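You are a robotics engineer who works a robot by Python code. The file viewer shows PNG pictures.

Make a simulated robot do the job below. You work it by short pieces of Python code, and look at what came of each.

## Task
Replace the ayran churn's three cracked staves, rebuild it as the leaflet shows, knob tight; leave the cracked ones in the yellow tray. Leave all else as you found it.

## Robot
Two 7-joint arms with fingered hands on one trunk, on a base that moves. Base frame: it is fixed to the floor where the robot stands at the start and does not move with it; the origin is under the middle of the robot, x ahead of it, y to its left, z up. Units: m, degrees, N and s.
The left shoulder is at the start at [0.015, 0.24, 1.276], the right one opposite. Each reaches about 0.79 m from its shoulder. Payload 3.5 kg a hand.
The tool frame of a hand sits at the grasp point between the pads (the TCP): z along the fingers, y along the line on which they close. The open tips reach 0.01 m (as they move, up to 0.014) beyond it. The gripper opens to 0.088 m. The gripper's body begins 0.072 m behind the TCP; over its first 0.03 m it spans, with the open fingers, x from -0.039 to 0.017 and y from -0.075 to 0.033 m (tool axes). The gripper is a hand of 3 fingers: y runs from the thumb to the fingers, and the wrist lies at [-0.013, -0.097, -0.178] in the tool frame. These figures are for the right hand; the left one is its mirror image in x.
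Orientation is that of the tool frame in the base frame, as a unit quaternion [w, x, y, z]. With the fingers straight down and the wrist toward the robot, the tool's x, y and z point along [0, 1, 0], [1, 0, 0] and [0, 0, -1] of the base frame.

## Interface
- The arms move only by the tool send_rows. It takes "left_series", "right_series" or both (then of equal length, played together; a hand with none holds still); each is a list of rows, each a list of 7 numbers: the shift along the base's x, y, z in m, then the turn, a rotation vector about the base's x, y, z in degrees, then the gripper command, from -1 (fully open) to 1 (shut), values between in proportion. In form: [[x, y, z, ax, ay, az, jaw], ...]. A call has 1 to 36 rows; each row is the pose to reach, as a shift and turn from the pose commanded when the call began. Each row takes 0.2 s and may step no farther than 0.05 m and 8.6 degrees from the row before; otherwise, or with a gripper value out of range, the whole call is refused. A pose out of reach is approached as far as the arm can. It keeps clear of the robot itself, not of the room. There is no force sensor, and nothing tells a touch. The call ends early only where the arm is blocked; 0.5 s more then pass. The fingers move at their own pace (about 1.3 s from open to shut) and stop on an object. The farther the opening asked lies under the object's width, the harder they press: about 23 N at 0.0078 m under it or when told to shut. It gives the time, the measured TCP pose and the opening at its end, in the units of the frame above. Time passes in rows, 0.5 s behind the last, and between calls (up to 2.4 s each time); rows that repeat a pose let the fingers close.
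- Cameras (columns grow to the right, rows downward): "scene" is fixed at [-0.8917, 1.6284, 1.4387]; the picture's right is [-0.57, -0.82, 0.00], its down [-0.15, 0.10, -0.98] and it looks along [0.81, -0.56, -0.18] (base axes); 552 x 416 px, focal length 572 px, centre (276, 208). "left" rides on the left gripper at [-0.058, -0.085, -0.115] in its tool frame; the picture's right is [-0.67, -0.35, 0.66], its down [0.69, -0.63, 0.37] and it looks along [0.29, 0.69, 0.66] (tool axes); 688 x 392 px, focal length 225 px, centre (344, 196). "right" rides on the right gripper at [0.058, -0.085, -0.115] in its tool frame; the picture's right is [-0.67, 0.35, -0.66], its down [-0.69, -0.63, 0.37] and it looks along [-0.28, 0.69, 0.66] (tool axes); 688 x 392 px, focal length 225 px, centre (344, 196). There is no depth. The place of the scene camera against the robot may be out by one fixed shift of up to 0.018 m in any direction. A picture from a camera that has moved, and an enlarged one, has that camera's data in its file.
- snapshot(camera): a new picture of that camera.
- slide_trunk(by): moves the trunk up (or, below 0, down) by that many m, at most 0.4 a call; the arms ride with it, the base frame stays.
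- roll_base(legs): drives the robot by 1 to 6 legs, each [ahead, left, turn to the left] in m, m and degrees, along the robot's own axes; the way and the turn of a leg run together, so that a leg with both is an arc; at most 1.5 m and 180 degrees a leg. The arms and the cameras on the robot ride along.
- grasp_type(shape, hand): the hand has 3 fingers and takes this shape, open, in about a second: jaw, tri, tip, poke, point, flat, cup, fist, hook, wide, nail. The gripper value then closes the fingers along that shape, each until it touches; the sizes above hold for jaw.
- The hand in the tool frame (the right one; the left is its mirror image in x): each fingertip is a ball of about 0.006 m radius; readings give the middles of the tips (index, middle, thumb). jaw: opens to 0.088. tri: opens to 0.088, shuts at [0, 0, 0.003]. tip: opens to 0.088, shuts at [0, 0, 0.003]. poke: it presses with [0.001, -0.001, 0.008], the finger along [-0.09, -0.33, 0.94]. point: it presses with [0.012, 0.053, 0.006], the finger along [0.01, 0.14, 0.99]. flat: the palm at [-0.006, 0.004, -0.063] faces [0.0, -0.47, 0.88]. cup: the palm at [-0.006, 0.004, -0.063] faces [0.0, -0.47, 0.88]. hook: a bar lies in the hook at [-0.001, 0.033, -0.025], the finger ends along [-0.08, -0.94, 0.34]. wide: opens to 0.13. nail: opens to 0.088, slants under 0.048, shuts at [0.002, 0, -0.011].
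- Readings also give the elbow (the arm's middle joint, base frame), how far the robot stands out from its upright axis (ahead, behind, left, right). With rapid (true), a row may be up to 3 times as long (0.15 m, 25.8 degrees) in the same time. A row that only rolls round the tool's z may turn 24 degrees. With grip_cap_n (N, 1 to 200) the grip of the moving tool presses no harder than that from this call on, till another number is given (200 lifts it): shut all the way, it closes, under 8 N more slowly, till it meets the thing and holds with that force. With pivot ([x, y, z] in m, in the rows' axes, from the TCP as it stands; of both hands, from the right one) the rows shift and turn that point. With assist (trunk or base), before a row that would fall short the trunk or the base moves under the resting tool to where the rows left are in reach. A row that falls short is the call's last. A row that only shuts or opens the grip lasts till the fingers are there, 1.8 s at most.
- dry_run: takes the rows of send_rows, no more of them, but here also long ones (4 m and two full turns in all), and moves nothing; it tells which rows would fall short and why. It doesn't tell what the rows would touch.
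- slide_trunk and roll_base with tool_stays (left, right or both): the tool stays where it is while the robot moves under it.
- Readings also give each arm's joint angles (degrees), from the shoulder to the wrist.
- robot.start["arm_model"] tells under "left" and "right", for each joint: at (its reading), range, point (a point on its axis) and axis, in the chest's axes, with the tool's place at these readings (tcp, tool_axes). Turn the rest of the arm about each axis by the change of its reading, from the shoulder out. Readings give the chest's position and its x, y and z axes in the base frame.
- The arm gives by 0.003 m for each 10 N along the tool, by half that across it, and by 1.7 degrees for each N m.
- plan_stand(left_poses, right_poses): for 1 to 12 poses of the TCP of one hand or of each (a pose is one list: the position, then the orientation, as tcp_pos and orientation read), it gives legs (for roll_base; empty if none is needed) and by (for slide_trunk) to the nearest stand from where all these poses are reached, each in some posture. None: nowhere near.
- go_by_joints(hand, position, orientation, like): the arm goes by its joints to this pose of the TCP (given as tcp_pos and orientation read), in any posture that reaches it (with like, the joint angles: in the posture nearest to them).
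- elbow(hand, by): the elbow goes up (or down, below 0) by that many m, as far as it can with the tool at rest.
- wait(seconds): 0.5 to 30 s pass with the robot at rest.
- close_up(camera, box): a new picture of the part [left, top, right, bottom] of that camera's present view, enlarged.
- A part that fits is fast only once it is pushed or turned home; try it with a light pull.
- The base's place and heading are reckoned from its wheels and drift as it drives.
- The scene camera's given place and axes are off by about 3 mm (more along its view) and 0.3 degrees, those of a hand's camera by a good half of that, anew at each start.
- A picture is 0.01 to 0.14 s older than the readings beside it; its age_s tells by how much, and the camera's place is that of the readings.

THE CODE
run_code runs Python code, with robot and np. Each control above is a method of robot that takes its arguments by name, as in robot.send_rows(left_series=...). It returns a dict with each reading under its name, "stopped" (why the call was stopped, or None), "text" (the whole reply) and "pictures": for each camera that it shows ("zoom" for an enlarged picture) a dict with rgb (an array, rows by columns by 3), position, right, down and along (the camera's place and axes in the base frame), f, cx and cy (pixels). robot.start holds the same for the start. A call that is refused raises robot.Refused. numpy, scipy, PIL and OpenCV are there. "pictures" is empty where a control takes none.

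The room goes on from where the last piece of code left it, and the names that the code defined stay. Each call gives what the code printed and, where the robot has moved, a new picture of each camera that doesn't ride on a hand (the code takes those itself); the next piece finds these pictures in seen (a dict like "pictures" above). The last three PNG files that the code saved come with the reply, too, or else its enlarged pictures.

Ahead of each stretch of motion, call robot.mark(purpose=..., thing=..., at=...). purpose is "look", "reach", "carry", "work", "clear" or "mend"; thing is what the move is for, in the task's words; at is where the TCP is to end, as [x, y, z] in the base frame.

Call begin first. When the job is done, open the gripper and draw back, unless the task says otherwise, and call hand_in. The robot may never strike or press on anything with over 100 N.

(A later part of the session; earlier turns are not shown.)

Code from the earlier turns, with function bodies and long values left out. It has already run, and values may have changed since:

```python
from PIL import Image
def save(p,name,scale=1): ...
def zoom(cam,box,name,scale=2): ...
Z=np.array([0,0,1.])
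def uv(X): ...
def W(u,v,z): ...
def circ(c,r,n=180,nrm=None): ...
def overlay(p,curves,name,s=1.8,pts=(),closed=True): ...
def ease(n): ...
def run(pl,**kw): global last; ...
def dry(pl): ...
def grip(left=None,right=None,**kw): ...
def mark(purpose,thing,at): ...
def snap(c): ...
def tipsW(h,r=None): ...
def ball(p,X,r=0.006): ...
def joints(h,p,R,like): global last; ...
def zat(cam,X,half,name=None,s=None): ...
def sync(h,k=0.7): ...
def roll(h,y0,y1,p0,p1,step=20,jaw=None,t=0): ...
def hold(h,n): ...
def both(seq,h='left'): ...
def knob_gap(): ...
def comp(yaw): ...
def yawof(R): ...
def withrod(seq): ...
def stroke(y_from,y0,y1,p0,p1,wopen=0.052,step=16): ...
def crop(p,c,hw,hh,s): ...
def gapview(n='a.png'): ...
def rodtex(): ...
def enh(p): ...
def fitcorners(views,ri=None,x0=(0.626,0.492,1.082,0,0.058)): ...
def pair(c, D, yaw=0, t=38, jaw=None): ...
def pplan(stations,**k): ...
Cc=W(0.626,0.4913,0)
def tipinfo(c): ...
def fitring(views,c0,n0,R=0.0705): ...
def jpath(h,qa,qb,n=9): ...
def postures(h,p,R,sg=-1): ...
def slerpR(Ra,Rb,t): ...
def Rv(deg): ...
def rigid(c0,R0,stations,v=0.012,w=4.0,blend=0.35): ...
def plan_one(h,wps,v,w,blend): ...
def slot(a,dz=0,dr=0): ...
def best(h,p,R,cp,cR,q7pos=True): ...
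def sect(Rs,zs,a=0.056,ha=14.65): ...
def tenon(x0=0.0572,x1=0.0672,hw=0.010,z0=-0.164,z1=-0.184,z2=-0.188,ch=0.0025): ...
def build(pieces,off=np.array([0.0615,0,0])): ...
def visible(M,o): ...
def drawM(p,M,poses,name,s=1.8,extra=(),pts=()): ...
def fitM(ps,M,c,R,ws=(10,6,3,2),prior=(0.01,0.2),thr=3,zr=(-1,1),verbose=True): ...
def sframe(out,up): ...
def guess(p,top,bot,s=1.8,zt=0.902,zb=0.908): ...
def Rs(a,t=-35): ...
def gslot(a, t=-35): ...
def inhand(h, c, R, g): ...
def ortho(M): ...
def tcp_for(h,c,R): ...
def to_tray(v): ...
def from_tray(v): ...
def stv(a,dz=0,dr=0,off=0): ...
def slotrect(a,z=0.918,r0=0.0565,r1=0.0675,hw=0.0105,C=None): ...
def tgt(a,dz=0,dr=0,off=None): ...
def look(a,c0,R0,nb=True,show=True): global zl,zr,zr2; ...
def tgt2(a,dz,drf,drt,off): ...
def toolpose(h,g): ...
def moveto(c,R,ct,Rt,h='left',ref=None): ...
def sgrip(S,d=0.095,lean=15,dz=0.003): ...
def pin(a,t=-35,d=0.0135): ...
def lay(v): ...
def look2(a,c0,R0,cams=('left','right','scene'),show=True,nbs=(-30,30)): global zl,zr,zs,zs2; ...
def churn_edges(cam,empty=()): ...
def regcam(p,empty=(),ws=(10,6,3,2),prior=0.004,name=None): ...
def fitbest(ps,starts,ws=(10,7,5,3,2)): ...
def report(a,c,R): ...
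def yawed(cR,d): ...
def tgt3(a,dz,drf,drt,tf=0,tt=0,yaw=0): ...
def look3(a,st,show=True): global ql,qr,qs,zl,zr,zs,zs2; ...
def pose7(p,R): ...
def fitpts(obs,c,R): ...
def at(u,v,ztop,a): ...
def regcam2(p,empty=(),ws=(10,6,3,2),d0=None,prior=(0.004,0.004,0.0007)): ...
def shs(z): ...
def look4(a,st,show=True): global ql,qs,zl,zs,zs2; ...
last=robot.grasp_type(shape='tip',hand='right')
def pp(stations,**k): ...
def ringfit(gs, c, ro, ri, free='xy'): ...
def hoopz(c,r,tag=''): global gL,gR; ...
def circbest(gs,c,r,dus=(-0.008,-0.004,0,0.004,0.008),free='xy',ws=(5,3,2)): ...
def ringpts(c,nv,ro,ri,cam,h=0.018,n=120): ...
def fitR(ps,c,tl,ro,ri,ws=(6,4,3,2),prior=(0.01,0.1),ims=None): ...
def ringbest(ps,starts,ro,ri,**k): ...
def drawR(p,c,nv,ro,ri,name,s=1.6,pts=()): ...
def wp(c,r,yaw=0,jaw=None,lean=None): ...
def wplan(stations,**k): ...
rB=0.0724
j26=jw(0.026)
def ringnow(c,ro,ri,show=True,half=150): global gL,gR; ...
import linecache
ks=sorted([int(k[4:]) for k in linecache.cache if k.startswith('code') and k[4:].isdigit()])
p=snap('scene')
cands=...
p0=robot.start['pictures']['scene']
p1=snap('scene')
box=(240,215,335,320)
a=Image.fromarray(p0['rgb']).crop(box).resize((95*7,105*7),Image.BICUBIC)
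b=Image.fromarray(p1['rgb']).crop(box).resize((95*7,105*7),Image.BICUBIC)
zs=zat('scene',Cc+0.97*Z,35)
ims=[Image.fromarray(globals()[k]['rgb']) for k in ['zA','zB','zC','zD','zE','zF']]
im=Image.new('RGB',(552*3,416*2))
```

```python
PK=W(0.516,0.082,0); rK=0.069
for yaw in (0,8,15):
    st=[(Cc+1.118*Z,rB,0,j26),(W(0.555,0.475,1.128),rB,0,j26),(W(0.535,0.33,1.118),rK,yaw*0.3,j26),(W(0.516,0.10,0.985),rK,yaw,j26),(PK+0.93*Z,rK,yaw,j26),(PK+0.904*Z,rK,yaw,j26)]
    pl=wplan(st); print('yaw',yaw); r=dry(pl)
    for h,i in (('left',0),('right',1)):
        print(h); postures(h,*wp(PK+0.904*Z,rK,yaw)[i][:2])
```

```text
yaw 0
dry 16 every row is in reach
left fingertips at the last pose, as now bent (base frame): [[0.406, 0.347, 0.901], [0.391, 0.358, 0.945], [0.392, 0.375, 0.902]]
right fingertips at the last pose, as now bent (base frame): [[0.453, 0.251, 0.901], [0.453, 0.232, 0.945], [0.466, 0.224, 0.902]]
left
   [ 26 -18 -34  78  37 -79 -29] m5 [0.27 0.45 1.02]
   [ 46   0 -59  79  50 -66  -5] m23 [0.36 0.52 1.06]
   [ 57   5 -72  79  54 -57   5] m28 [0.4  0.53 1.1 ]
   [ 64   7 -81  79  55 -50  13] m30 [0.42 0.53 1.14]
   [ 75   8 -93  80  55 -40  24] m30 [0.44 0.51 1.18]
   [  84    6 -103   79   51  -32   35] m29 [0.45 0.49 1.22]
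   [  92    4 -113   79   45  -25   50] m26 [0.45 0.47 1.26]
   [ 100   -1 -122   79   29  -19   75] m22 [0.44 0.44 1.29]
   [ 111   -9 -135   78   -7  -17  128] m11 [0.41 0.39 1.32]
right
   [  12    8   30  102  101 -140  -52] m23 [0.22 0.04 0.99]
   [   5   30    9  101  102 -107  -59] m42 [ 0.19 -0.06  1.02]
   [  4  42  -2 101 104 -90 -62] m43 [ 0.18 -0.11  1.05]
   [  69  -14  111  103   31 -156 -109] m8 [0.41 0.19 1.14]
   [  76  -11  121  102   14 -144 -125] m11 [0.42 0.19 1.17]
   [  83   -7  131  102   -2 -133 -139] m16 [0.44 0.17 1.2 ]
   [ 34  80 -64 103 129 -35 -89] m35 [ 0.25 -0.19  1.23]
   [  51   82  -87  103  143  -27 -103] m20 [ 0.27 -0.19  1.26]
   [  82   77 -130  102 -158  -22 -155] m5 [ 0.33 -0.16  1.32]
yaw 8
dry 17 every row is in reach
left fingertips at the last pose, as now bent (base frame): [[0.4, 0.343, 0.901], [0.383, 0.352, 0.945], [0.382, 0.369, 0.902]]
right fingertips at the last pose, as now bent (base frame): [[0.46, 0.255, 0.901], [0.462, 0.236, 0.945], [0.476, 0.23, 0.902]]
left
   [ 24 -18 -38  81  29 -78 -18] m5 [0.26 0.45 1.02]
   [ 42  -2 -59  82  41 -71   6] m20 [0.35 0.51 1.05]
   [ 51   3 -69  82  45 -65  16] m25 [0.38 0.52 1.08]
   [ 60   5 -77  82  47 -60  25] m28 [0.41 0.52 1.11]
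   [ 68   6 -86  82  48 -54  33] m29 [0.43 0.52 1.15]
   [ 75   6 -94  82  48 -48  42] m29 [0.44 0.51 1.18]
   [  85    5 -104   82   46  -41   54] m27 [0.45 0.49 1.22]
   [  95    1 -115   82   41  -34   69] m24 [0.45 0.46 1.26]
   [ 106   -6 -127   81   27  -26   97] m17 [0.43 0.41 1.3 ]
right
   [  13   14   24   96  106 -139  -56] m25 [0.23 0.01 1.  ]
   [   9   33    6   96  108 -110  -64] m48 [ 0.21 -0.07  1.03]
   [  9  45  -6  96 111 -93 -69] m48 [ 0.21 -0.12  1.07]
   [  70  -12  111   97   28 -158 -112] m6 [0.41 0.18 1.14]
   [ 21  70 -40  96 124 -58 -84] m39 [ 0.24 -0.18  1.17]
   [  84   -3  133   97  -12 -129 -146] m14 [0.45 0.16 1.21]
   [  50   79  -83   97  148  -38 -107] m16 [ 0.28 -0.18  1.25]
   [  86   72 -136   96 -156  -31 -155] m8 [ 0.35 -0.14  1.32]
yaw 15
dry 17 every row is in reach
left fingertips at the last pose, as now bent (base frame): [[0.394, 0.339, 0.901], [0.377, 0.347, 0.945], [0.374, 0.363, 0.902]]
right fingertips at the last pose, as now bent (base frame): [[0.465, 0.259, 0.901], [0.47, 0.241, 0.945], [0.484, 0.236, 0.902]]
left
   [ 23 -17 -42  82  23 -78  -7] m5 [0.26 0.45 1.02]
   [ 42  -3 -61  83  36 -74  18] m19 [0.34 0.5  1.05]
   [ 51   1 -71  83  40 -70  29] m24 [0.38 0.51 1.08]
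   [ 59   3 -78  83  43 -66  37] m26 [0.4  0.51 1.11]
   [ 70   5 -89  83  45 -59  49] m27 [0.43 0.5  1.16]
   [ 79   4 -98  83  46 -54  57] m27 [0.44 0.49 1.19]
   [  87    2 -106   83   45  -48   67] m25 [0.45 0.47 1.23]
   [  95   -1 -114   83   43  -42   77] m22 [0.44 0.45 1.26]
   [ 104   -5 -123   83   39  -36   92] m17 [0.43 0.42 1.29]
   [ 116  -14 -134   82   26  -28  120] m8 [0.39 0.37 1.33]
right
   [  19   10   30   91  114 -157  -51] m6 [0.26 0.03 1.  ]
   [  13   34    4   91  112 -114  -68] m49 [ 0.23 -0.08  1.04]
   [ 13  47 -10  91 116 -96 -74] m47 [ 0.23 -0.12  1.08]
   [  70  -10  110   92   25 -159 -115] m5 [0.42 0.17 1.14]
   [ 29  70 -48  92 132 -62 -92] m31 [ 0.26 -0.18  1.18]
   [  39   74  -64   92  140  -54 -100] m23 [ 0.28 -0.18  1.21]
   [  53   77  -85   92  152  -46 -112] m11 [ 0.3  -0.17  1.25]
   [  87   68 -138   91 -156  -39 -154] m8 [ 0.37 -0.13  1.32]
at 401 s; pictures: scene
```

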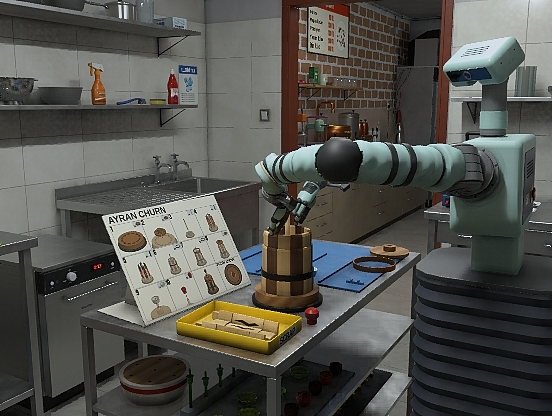

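```python
st=[(Cc+1.118*Z,rB,0,j26),(W(0.555,0.475,1.13),rB,0,j26),(W(0.535,0.33,1.122),rK,0,j26),(W(0.516,0.10,0.985),rK,0,j26),(PK+0.93*Z,rK,0,j26)]
pl=wplan(st,v=0.035)
mark('reach','copper hoop',pl['right'][-1][0])
run(pl)
gL=zat('left',PK+0.905*Z,150); gR=zat('right',PK+0.905*Z,150)
s0=[(PK+0.9055*Z+W(du,dv,0),(0,0)) for du in (-0.003,0,0.003) for dv in (-0.003,0,0.003)]
cl_,_=ringbest([gL],s0,0.0705,0.0675,prior=(0.003,0.02)); cr_,_=ringbest([gR],s0,0.0705,0.0675,prior=(0.003,0.02))
drawR(gL,cl_,Z,0.0705,0.0675,'a.png'); drawR(gR,cr_,Z,0.0705,0.0675,'b.png')
for h,c in (('left',cl_),('right',cr_)): print(h,[(uv(t-c)*1000).round(1) for t in tipsW(h)[[0,2]]],last[h+'_fingertips'])
zs=zat('scene',PK+0.92*Z,28,'c.png')
```

```text
t 405.5 stopped None
  left [0.5151 0.1514 0.9302] err mm [-0.9  0.4  0.2] rot 0.3 w 0.026 q [ 78  10 -90  84  58 -45  25] el [0.45 0.52 1.2 ]
  right [0.5163 0.0145 0.9303] err mm [0.3 1.5 0.3] rot 0.3 w 0.0254 q [ 13  71 -29 105 116 -58 -69] el [ 0.21 -0.18  1.17]
  ring top [0.5153 0.078  0.9071] normal [-0.001  0.005  1.   ] inl 322/346
  ring top [0.5103 0.0805 0.9073] normal [-0.001 -0.003  1.   ] inl 275/307
left [array([ 0.8, 54.7, 20.5]), array([ 0.6, 93.4, 21.7])] [[0.0, 0.0187, 0.0027], [0.0068, -0.0034, -0.0393], [0.0002, -0.02, 0.0017]]
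right [array([  6.7, -47.9,  20.3]), array([  6. , -84.3,  20.3])] [[0.0002, 0.0181, 0.0028], [-0.0067, -0.0028, -0.0389], [0.0009, -0.0183, 0.0024]]
at 406 s; pictures: scene, a.png, b.png, c.png
```

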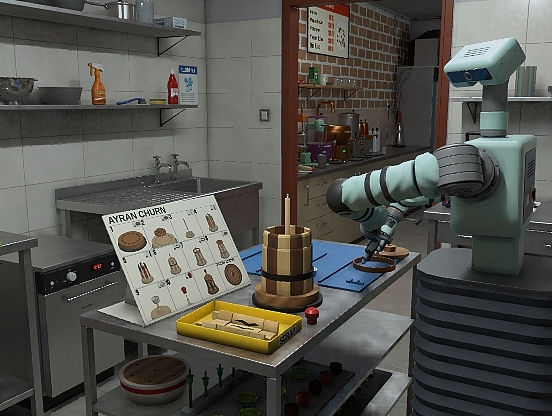

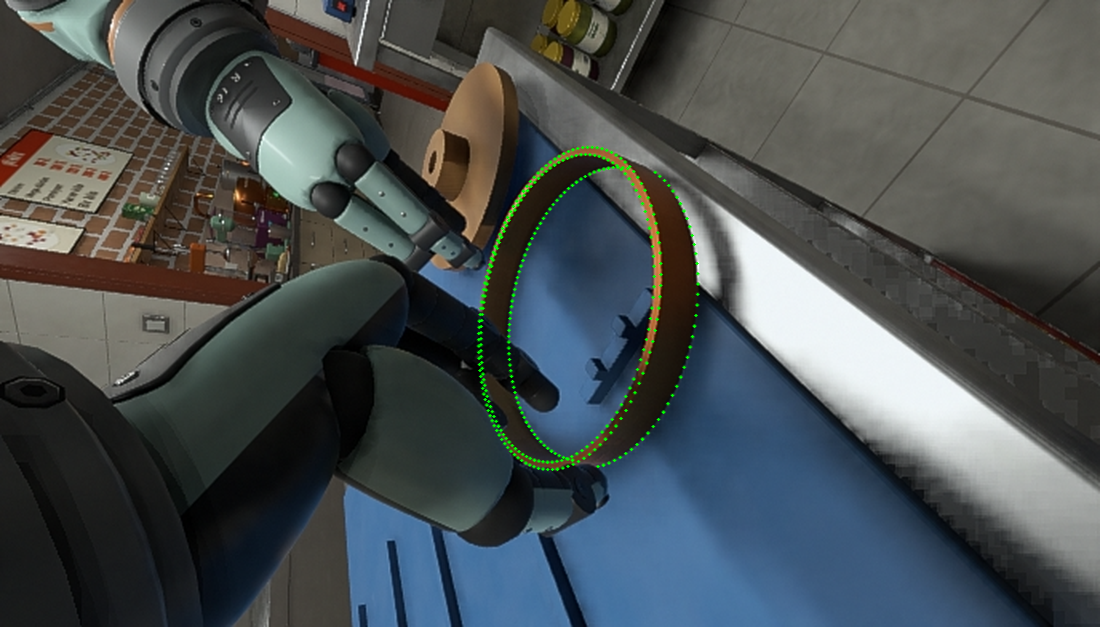

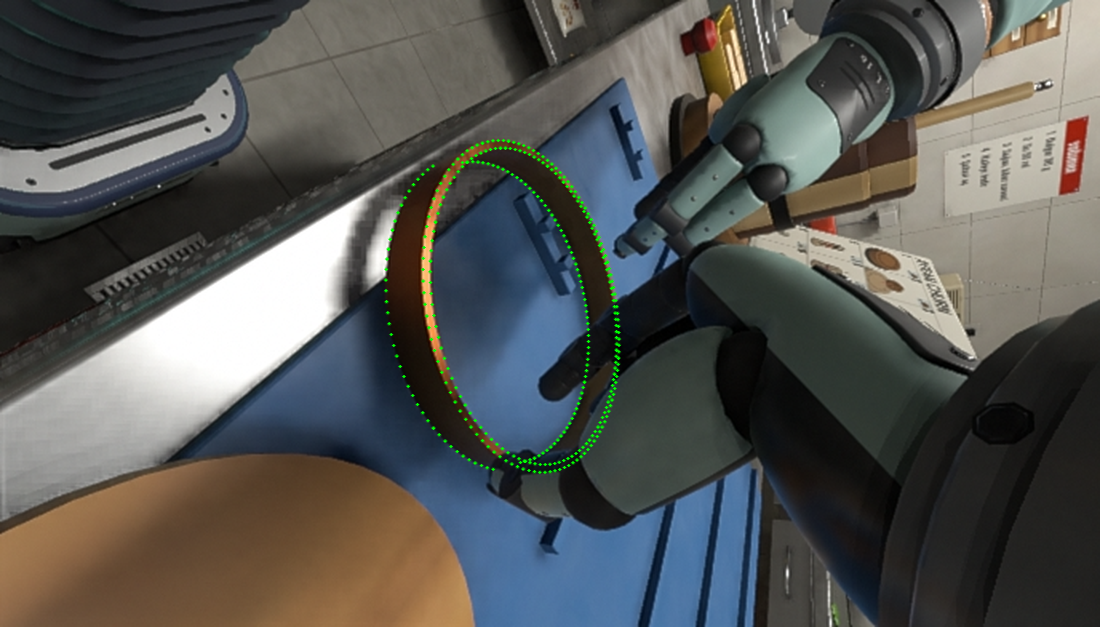

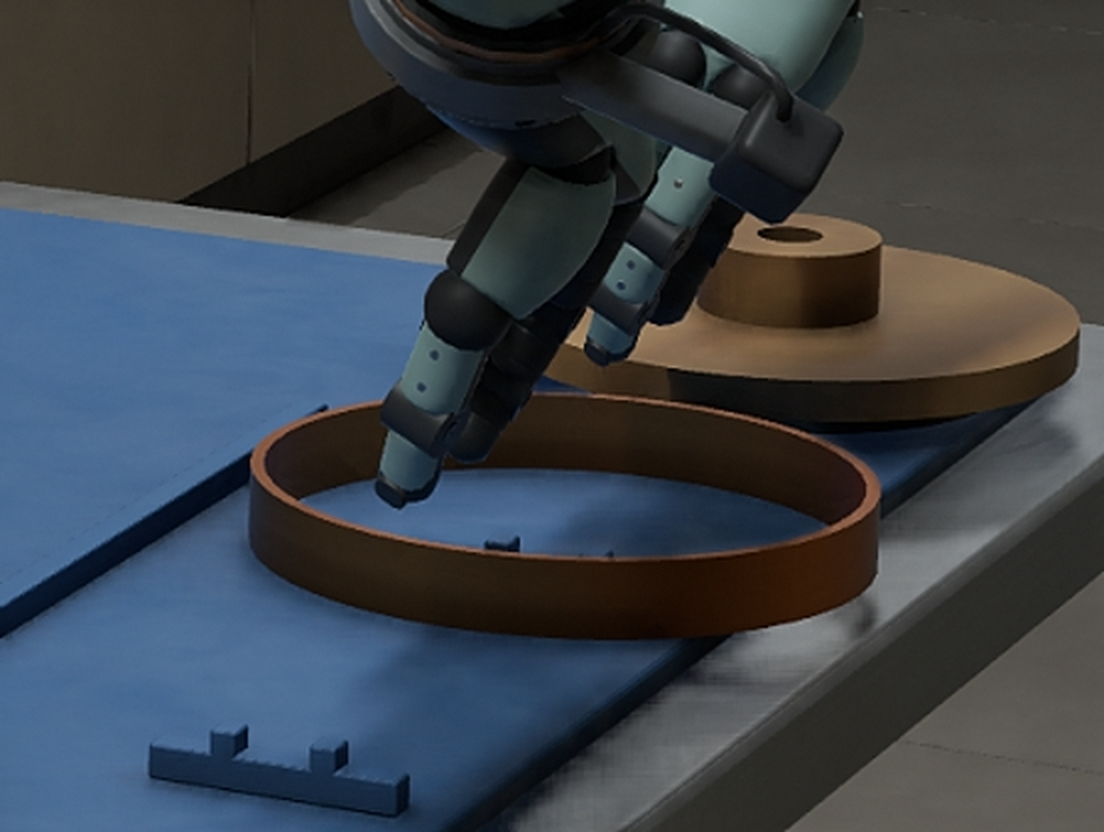

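```python
S=shs(zs)
c0=(cl_+cr_)/2
cs_,ns_=ringbest([S],[(c0+W(du,0,0),(0,0)) for du in (-0.003,0,0.003)],0.0705,0.0675,prior=(0.002,0.005))
drawR(S,cs_,Z,0.0705,0.0675,'a.png',2,pts=[t for h in('left','right') for t in tipsW(h)[[0,2]]])
overlay(S,[ball(S,t) for h in('left','right') for t in tipsW(h)[[0,2]]],'b.png',2)
ca_,_=ringbest([gL,gR],[(c0,(0,0))],0.0705,0.0675,prior=(0.003,0.02))
for ro in (0.070,0.071,0.0715):
    print(ro); ringbest([gL],[(cl_,(0,0))],ro,ro-0.003,prior=(0.003,0.02)); ringbest([gR],[(cr_,(0,0))],ro,ro-0.003,prior=(0.003,0.02))
```

```text
ring top [0.5164 0.079  0.9073] normal [-0.002  0.003  1.   ] inl 311/329
  ring top [0.511  0.0799 0.9082] normal [-0.018 -0.004  1.   ] inl 402/594
0.07
  ring top [0.5146 0.0791 0.9079] normal [-0.001  0.005  1.   ] inl 320/345
  ring top [0.5097 0.0794 0.9082] normal [-0.002 -0.004  1.   ] inl 276/304
0.071
  ring top [0.5159 0.0769 0.9062] normal [-0.001  0.004  1.   ] inl 322/345
  ring top [0.5109 0.0814 0.9066] normal [-0.    -0.003  1.   ] inl 276/307
0.0715
  ring top [0.5166 0.0759 0.9055] normal [-0.     0.003  1.   ] inl 322/346
  ring top [0.5115 0.0824 0.9058] normal [ 0.001 -0.002  1.   ] inl 275/305
at 406 s; pictures: a.png, b.png
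```

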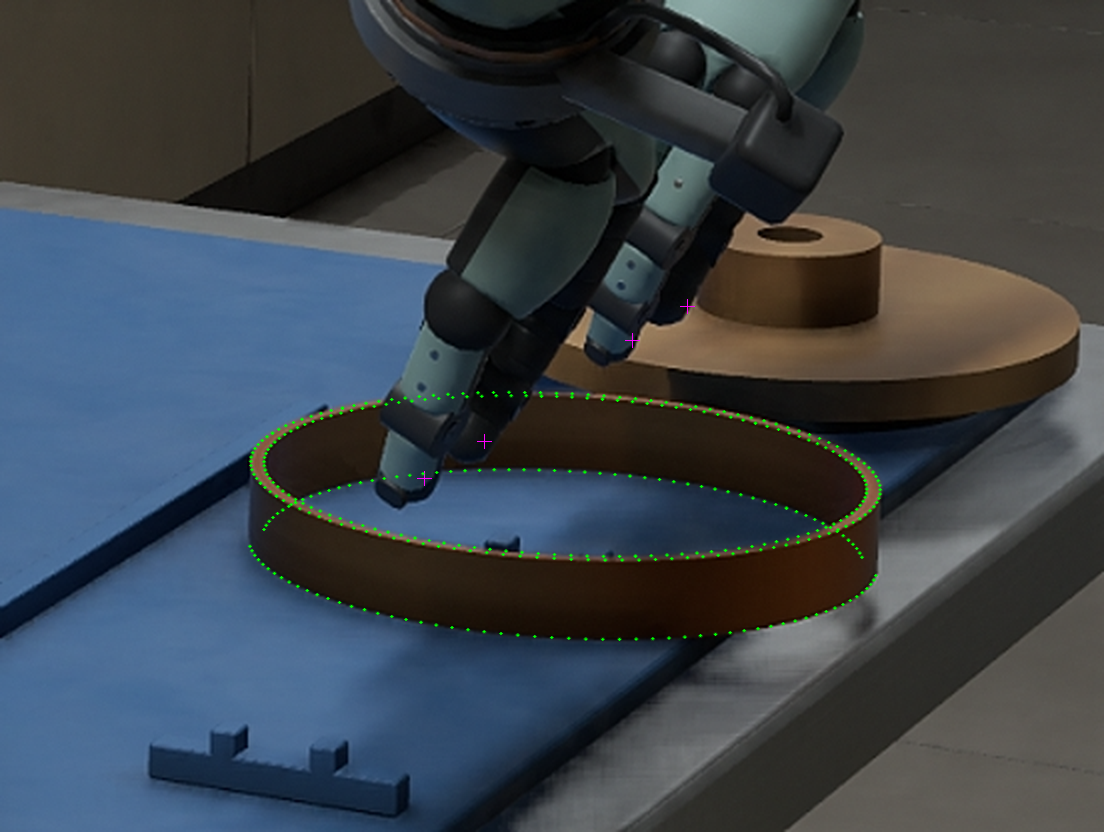

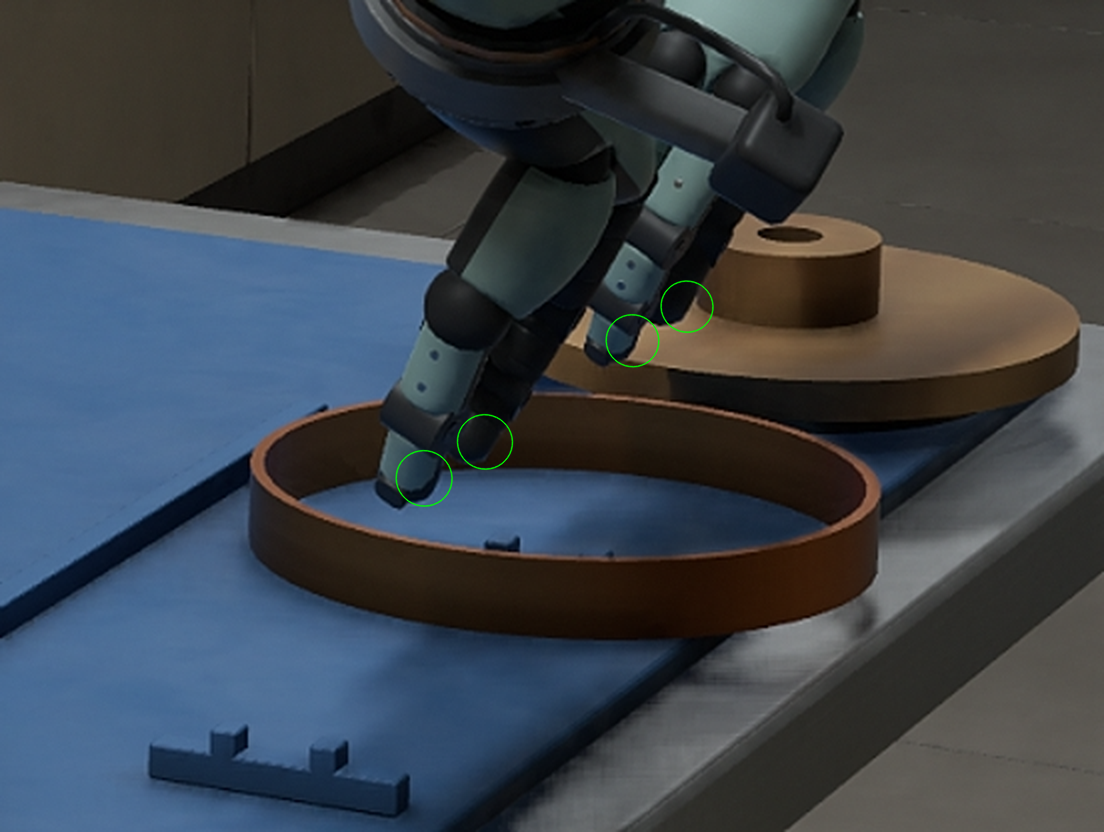

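```python
PK=W(0.5130,0.0792,0); zp=0.9046
sync('left'); sync('right')
mark('reach','copper hoop',wp(PK+zp*Z,rK)[1][0])
run(wplan([(PK+0.918*Z,rK),(PK+zp*Z,rK)],v=0.01))
for h in ('left','right'): print(h,[(uv(t-PK)*1000).round(1) for t in tipsW(h)[[0,2]]])
grip(left=1.0,right=1.0)
for h in ('left','right'): print(h,[(uv(t-PK)*1000).round(1) for t in tipsW(h)[[0,2]]],last[h+'_fingertips'])
cc,nn=ringnow(PK+0.9068*Z,0.0705,0.0675); zs=zat('scene',PK+0.91*Z,22,'c.png')
```

```text
t 406.5 stopped None
  left [0.5126 0.1475 0.9051] err mm [-0.4 -0.7  0.5] rot 0.5 w 0.0259 q [ 75   8 -91  80  55 -43  24] el [0.44 0.51 1.18]
  right [0.5139 0.0092 0.9046] err mm [ 0.9 -1.   0. ] rot 0.4 w 0.0254 q [ 12  68 -29 102 115 -57 -73] el [ 0.2  -0.18  1.15]
left [array([  0.6,  50.3, 902. ]), array([  0.2,  88.3, 903.7])]
right [array([  1.7, -51.9, 902. ]), array([  0.9, -88.3, 901.9])]
t 408.4 stopped None
  left [0.5137 0.1477 0.9045] err mm [ 0.7 -0.5 -0.1] rot 0.5 w 0.0 q [ 75   8 -91  80  55 -43  24] el [0.44 0.52 1.18]
  right [0.5138 0.0106 0.9042] err mm [ 0.8  0.4 -0.4] rot 0.4 w 0.0002 q [ 12  68 -29 102 115 -57 -73] el [ 0.2  -0.18  1.15]
left [array([ -0. ,  66.3, 901.2]), array([  2.2,  74.4, 902.8])] [[-0.0018, 0.0022, 0.0028], [0.0071, -0.0018, -0.0438], [0.0009, -0.0059, 0.0022]]
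right [array([  1. , -65.4, 901. ]), array([  1.4, -72.3, 903.1])] [[0.0009, 0.0032, 0.0031], [-0.007, -0.0027, -0.0452], [-0.0002, -0.0037, 0.0012]]
  ring top [0.5162 0.0786 0.9071] normal [-0.01   0.007  1.   ] inl 219/243
  ring top [0.5089 0.0814 0.9079] normal [-0.013 -0.008  1.   ] inl 208/227
  tips under rim mm [np.float64(6.3), np.float64(4.8), np.float64(6.5), np.float64(4.4)]
at 408 s; pictures: scene, a.png, b.png, c.png
```

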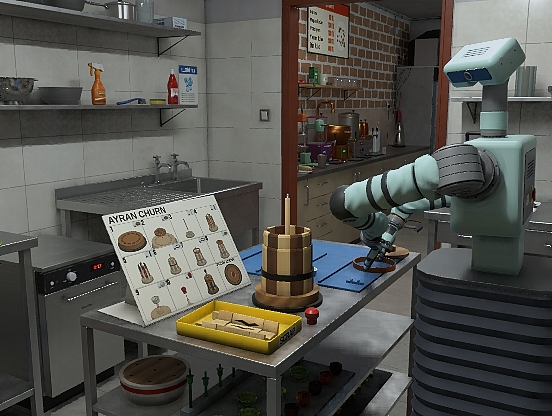

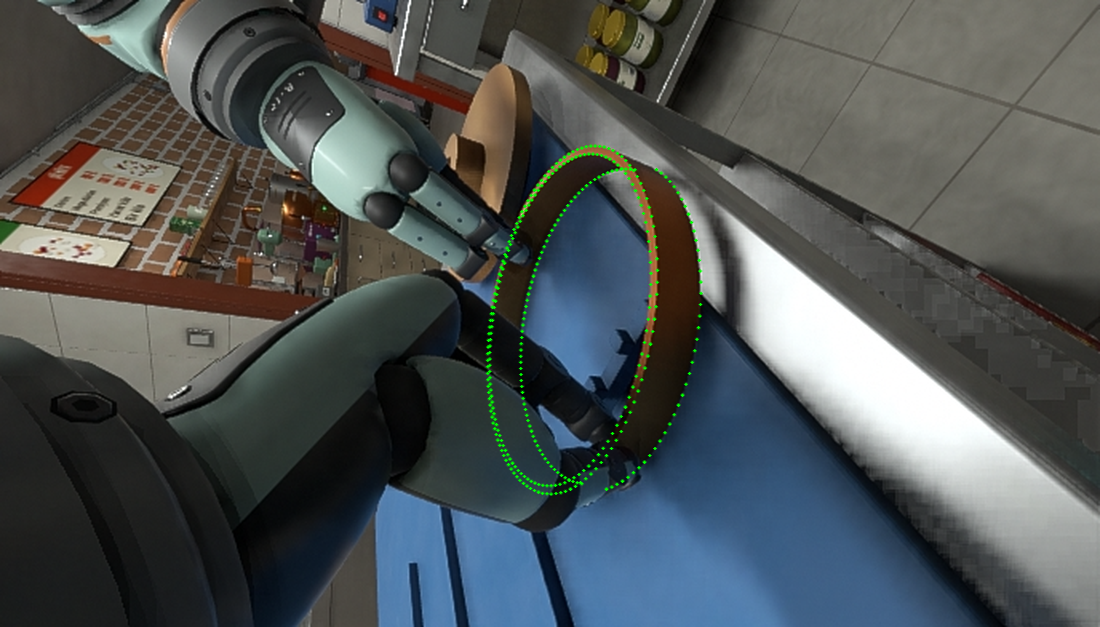

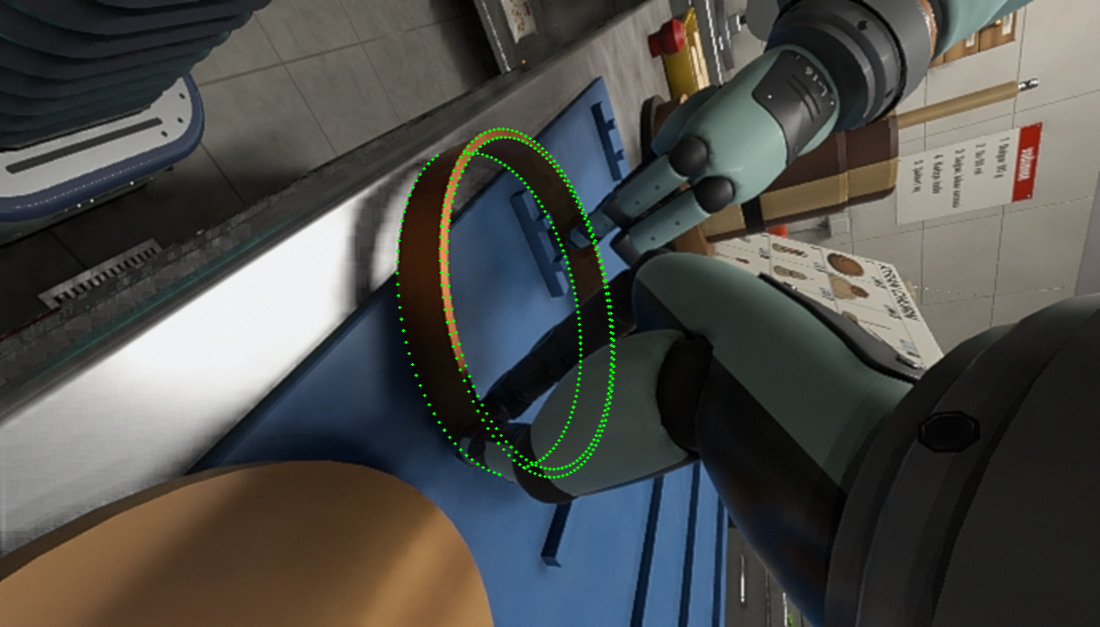

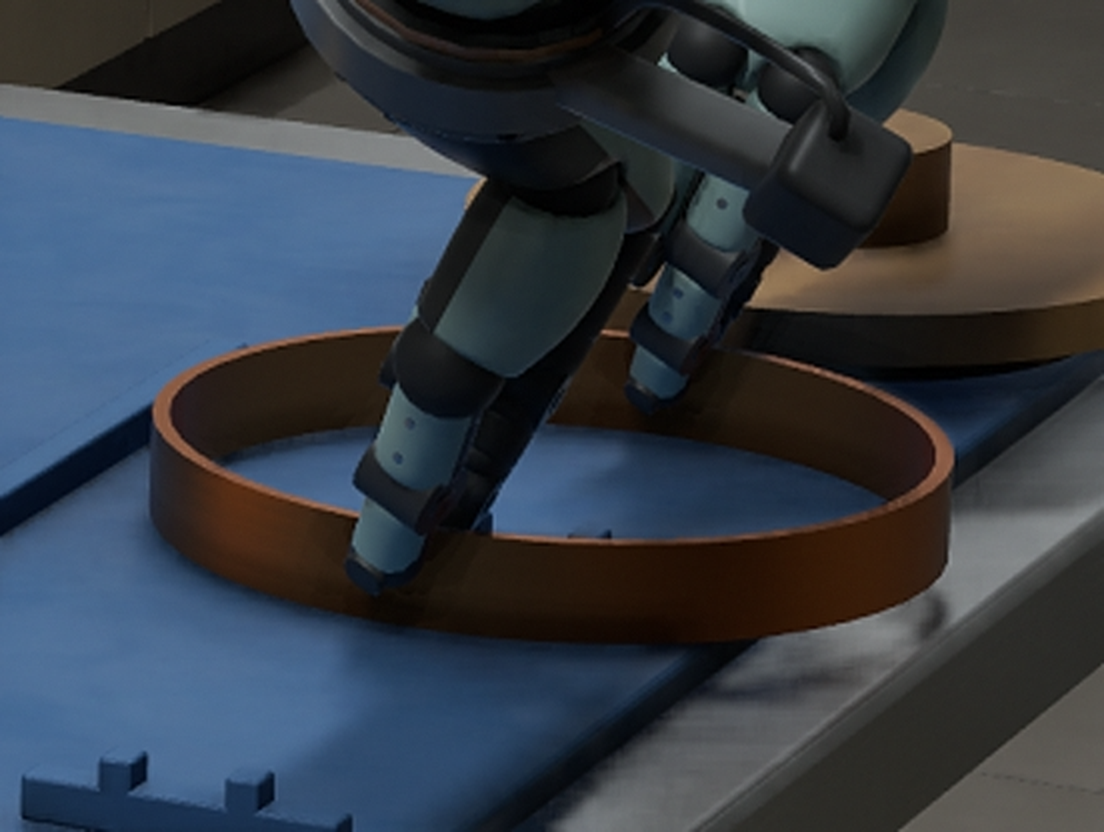

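```python
mark('carry','copper hoop',wp(PK+0.96*Z,rK)[1][0])
run(wplan([(PK+0.96*Z,rK)],v=0.012))
cc,nn=ringnow(PK+0.9625*Z,0.0705,0.0675); zs=zat('scene',PK+0.96*Z,22,'c.png')
car=[(W(0.515,0.12,1.03),rK),(W(0.535,0.29,1.15),rK),(W(0.572,0.372,1.226),rK),(Cc+1.228*Z,rK),(Cc+1.19*Z,rK),(Cc+1.112*Z,rK)]
pl=wplan(car,v=0.018,blend=0.2); r=dry(pl); print(len(pl['left']))
```

```text
t 410.1 stopped None
  left [0.5137 0.1471 0.9601] err mm [ 0.7 -1.1  0.1] rot 0.5 w 0.0 q [ 82  11 -89  87  61 -47  27] el [0.45 0.52 1.22]
  right [0.5141 0.0097 0.9596] err mm [ 1.1 -0.5 -0.4] rot 0.4 w 0.0002 q [ 13  75 -26 109 119 -59 -67] el [ 0.21 -0.2   1.19]
  ring top [0.5149 0.079  0.9645] normal [-0.049  0.017  0.999] inl 215/240
  ring top [0.5088 0.0795 0.9632] normal [-0.04   0.007  0.999] inl 214/239
  tips under rim mm [np.float64(6.6), np.float64(4.3), np.float64(8.4), np.float64(6.4)]
dry 38 every row is in reach
left fingertips at the last pose, as now bent (base frame): [[0.321, 0.775, 1.109], [0.31, 0.774, 1.161], [0.318, 0.783, 1.11]]
right fingertips at the last pose, as now bent (base frame): [[0.378, 0.656, 1.109], [0.372, 0.646, 1.16], [0.382, 0.649, 1.111]]
38
at 410 s; pictures: scene, a.png, b.png, c.png
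```

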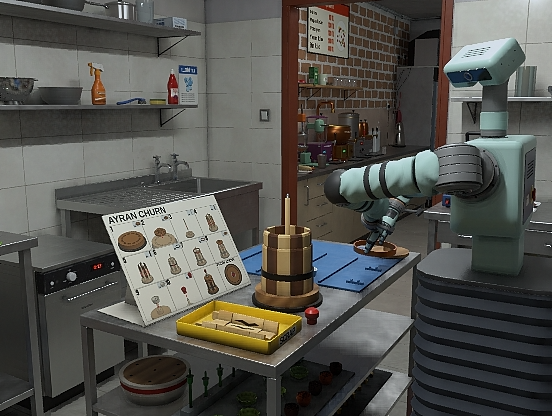

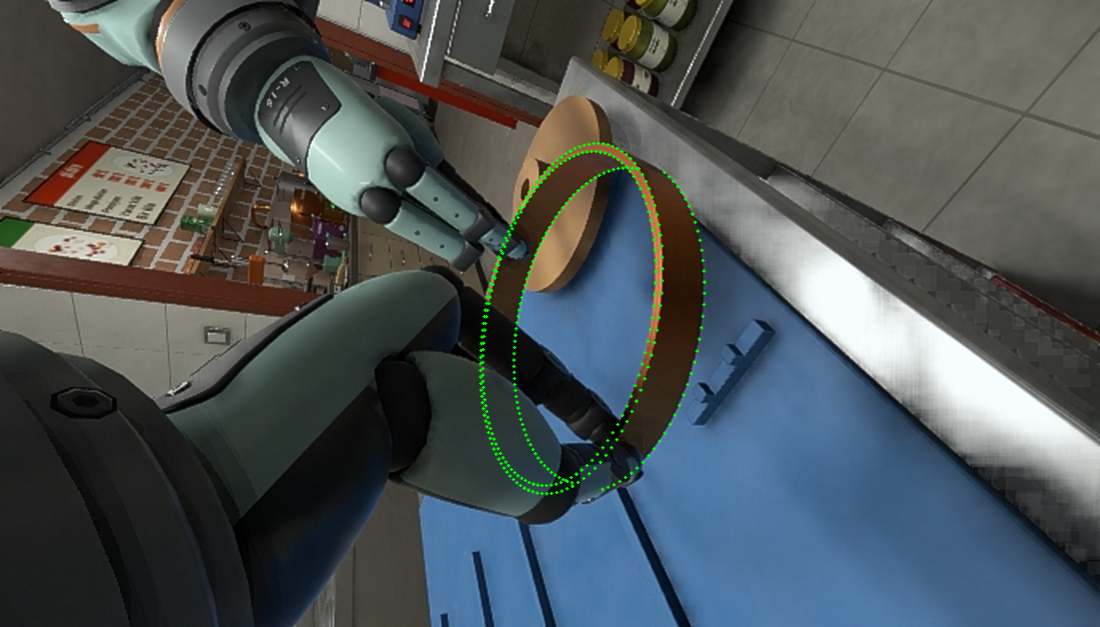

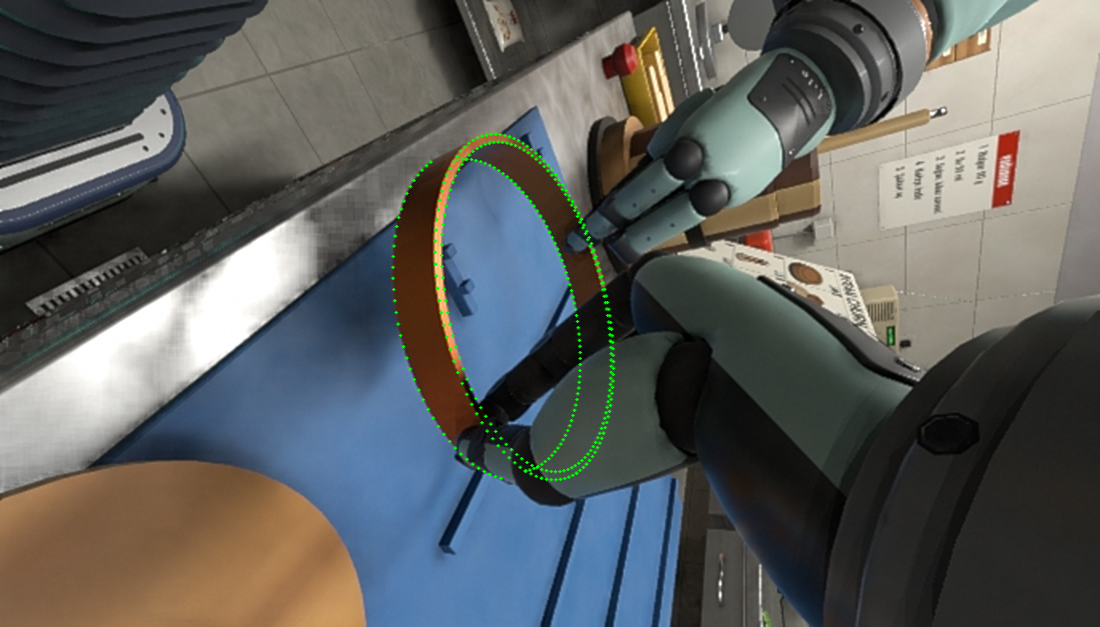

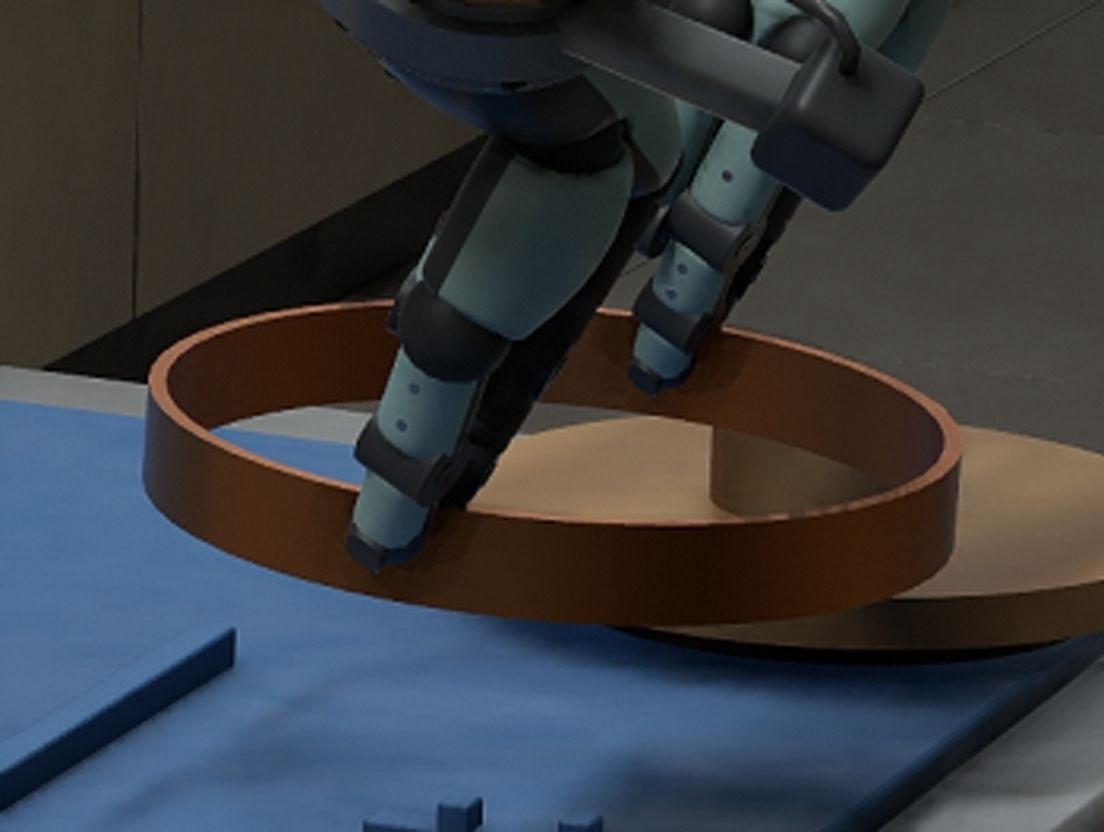

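```python
ln=17.5
car=[(W(0.515,0.12,1.03),rK,0,None,19.5),(W(0.535,0.29,1.15),rK,0,None,18.5),(W(0.572,0.372,1.226),rK,0,None,ln),(Cc+1.228*Z,rK,0,None,ln),(Cc+1.19*Z,rK,0,None,ln),(Cc+1.112*Z,rK,0,None,ln)]
pl=wplan(car,v=0.018,blend=0.2,n=36); r=dry(pl)
assert 'every row' in r['text']
mark('carry','copper hoop',pl['right'][-1][0])
run(pl)
cc,nn=ringnow(Cc+1.1155*Z,0.0705,0.0675); zs=zat('scene',Cc+1.09*Z,25,'c.png')
print(uv(cc),uv(nn))
```

```text
dry 36 every row is in reach
left fingertips at the last pose, as now bent (base frame): [[0.321, 0.774, 1.109], [0.312, 0.775, 1.161], [0.318, 0.783, 1.11]]
right fingertips at the last pose, as now bent (base frame): [[0.378, 0.656, 1.109], [0.374, 0.647, 1.161], [0.382, 0.649, 1.111]]
t 418.5 stopped None
  left [0.6252 0.5597 1.1125] err mm [-0.8 -0.6  0.5] rot 0.4 w 0.0 q [ 75  76 -72  99 135 -59 -51] el [0.34 0.81 1.32]
  right [0.6275 0.4223 1.1113] err mm [ 1.5 -0.  -0.7] rot 0.1 w 0.0003 q [ 78  24 -57  82  96 -72  -7] el [0.46 0.07 1.24]
  ring top [0.6291 0.492  1.116 ] normal [-0.046  0.003  0.999] inl 212/239
  ring top [0.6214 0.4908 1.1166] normal [-0.047  0.001  0.999] inl 191/222
  tips under rim mm [np.float64(7.3), np.float64(6.4), np.float64(8.5), np.float64(6.9)]
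[0.6252 0.4914 1.1163] [-0.0465  0.0021  0.9989]
at 418 s; pictures: scene, a.png, b.png, c.png
```

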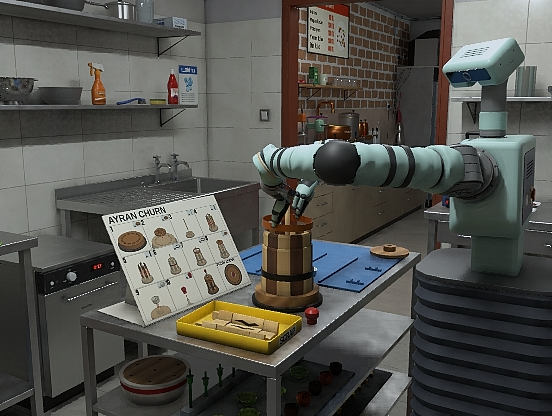

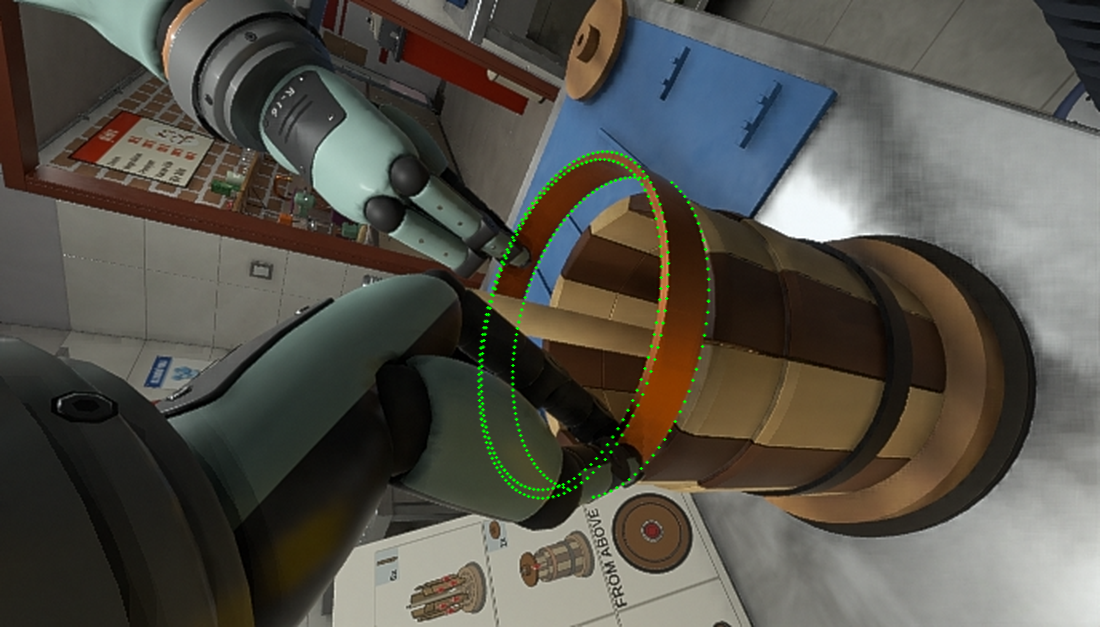

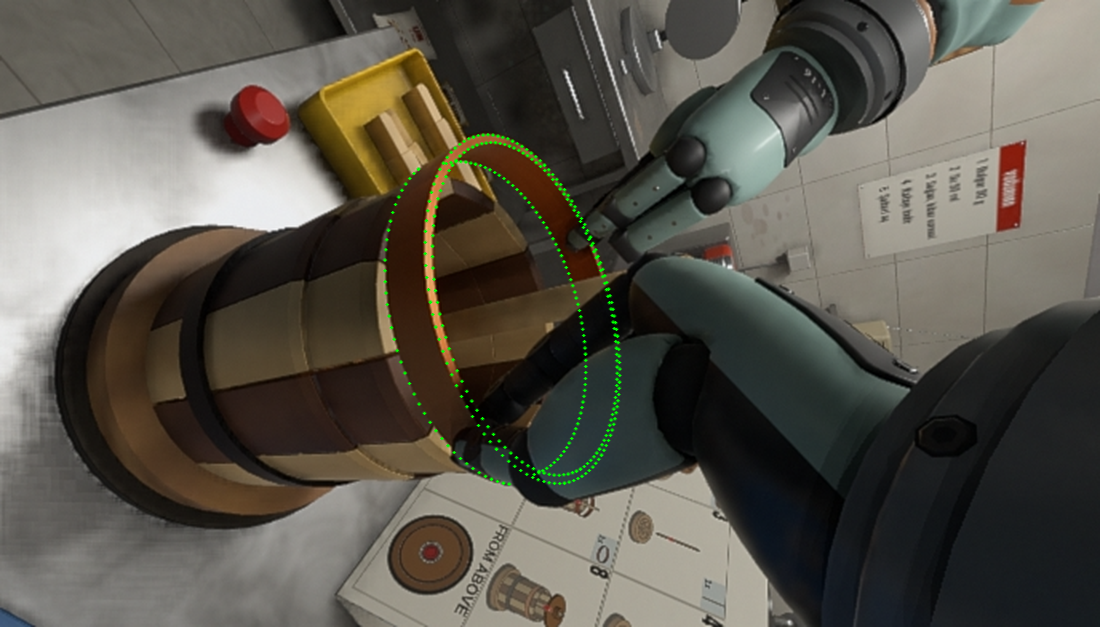

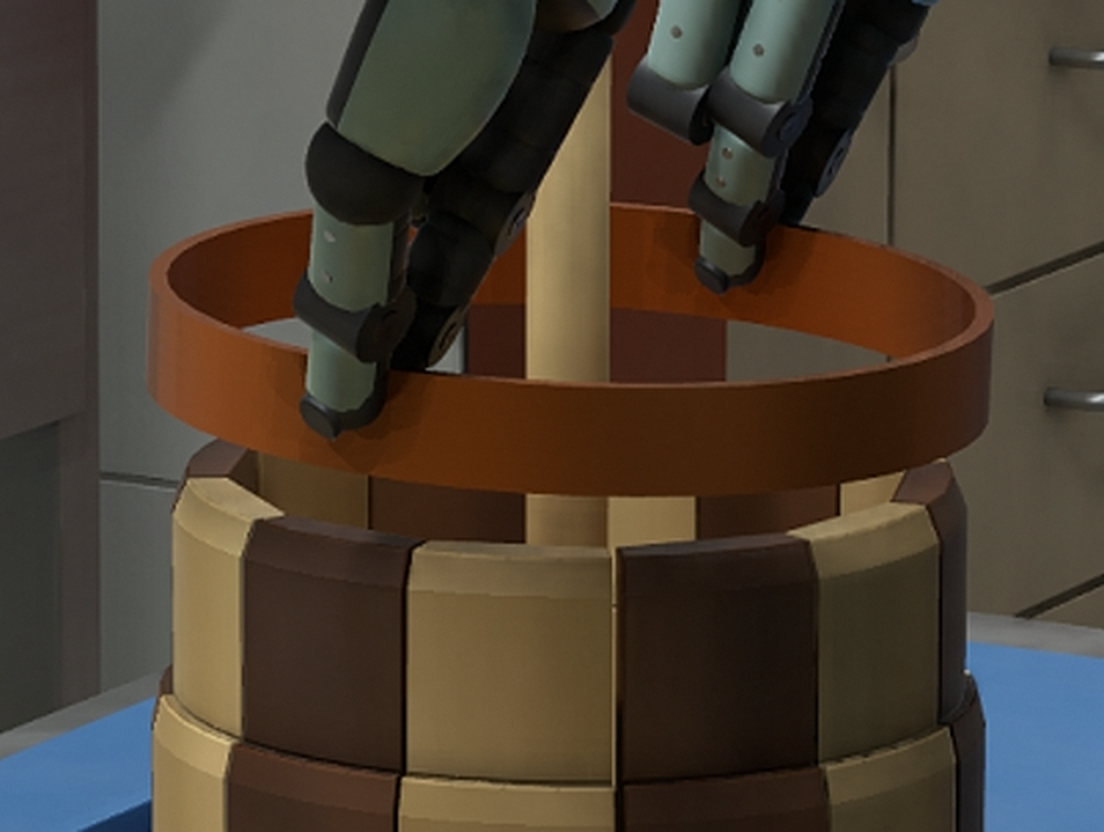

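```python
tg=W(0.6262,0.4913,1.0925); ln=15
mark('carry','copper hoop',wp(tg,rK)[1][0])
run(wplan([(tg+0.008*Z,rK,0,None,ln),(tg,rK,0,None,ln)],v=0.005))
cc,nn=ringnow(Cc+1.0965*Z,0.0705,0.0675,half=120); zs=zat('scene',Cc+1.08*Z,25,'c.png')
print(uv(cc),uv(nn))
```

```text
t 419.9 stopped None
  left [0.6261 0.5603 1.0933] err mm [-0.1 -0.   0.8] rot 0.1 w 0.0 q [ 74  74 -72  96 136 -60 -52] el [0.35 0.81 1.31]
  right [0.6265 0.4219 1.093 ] err mm [ 0.3 -0.4  0.5] rot 0.3 w 0.001 q [ 77  23 -58  80  98 -72  -8] el [0.46 0.07 1.22]
  ring top [0.6277 0.4925 1.0974] normal [-0.001  0.006  1.   ] inl 197/225
  ring top [0.6211 0.4911 1.0968] normal [-0.002  0.006  1.   ] inl 187/223
  tips under rim mm [np.float64(7.0), np.float64(6.1), np.float64(7.5), np.float64(6.2)]
[0.6244 0.4918 1.0971] [-0.0015  0.0061  1.    ]
at 420 s; pictures: scene, a.png, b.png, c.png
```

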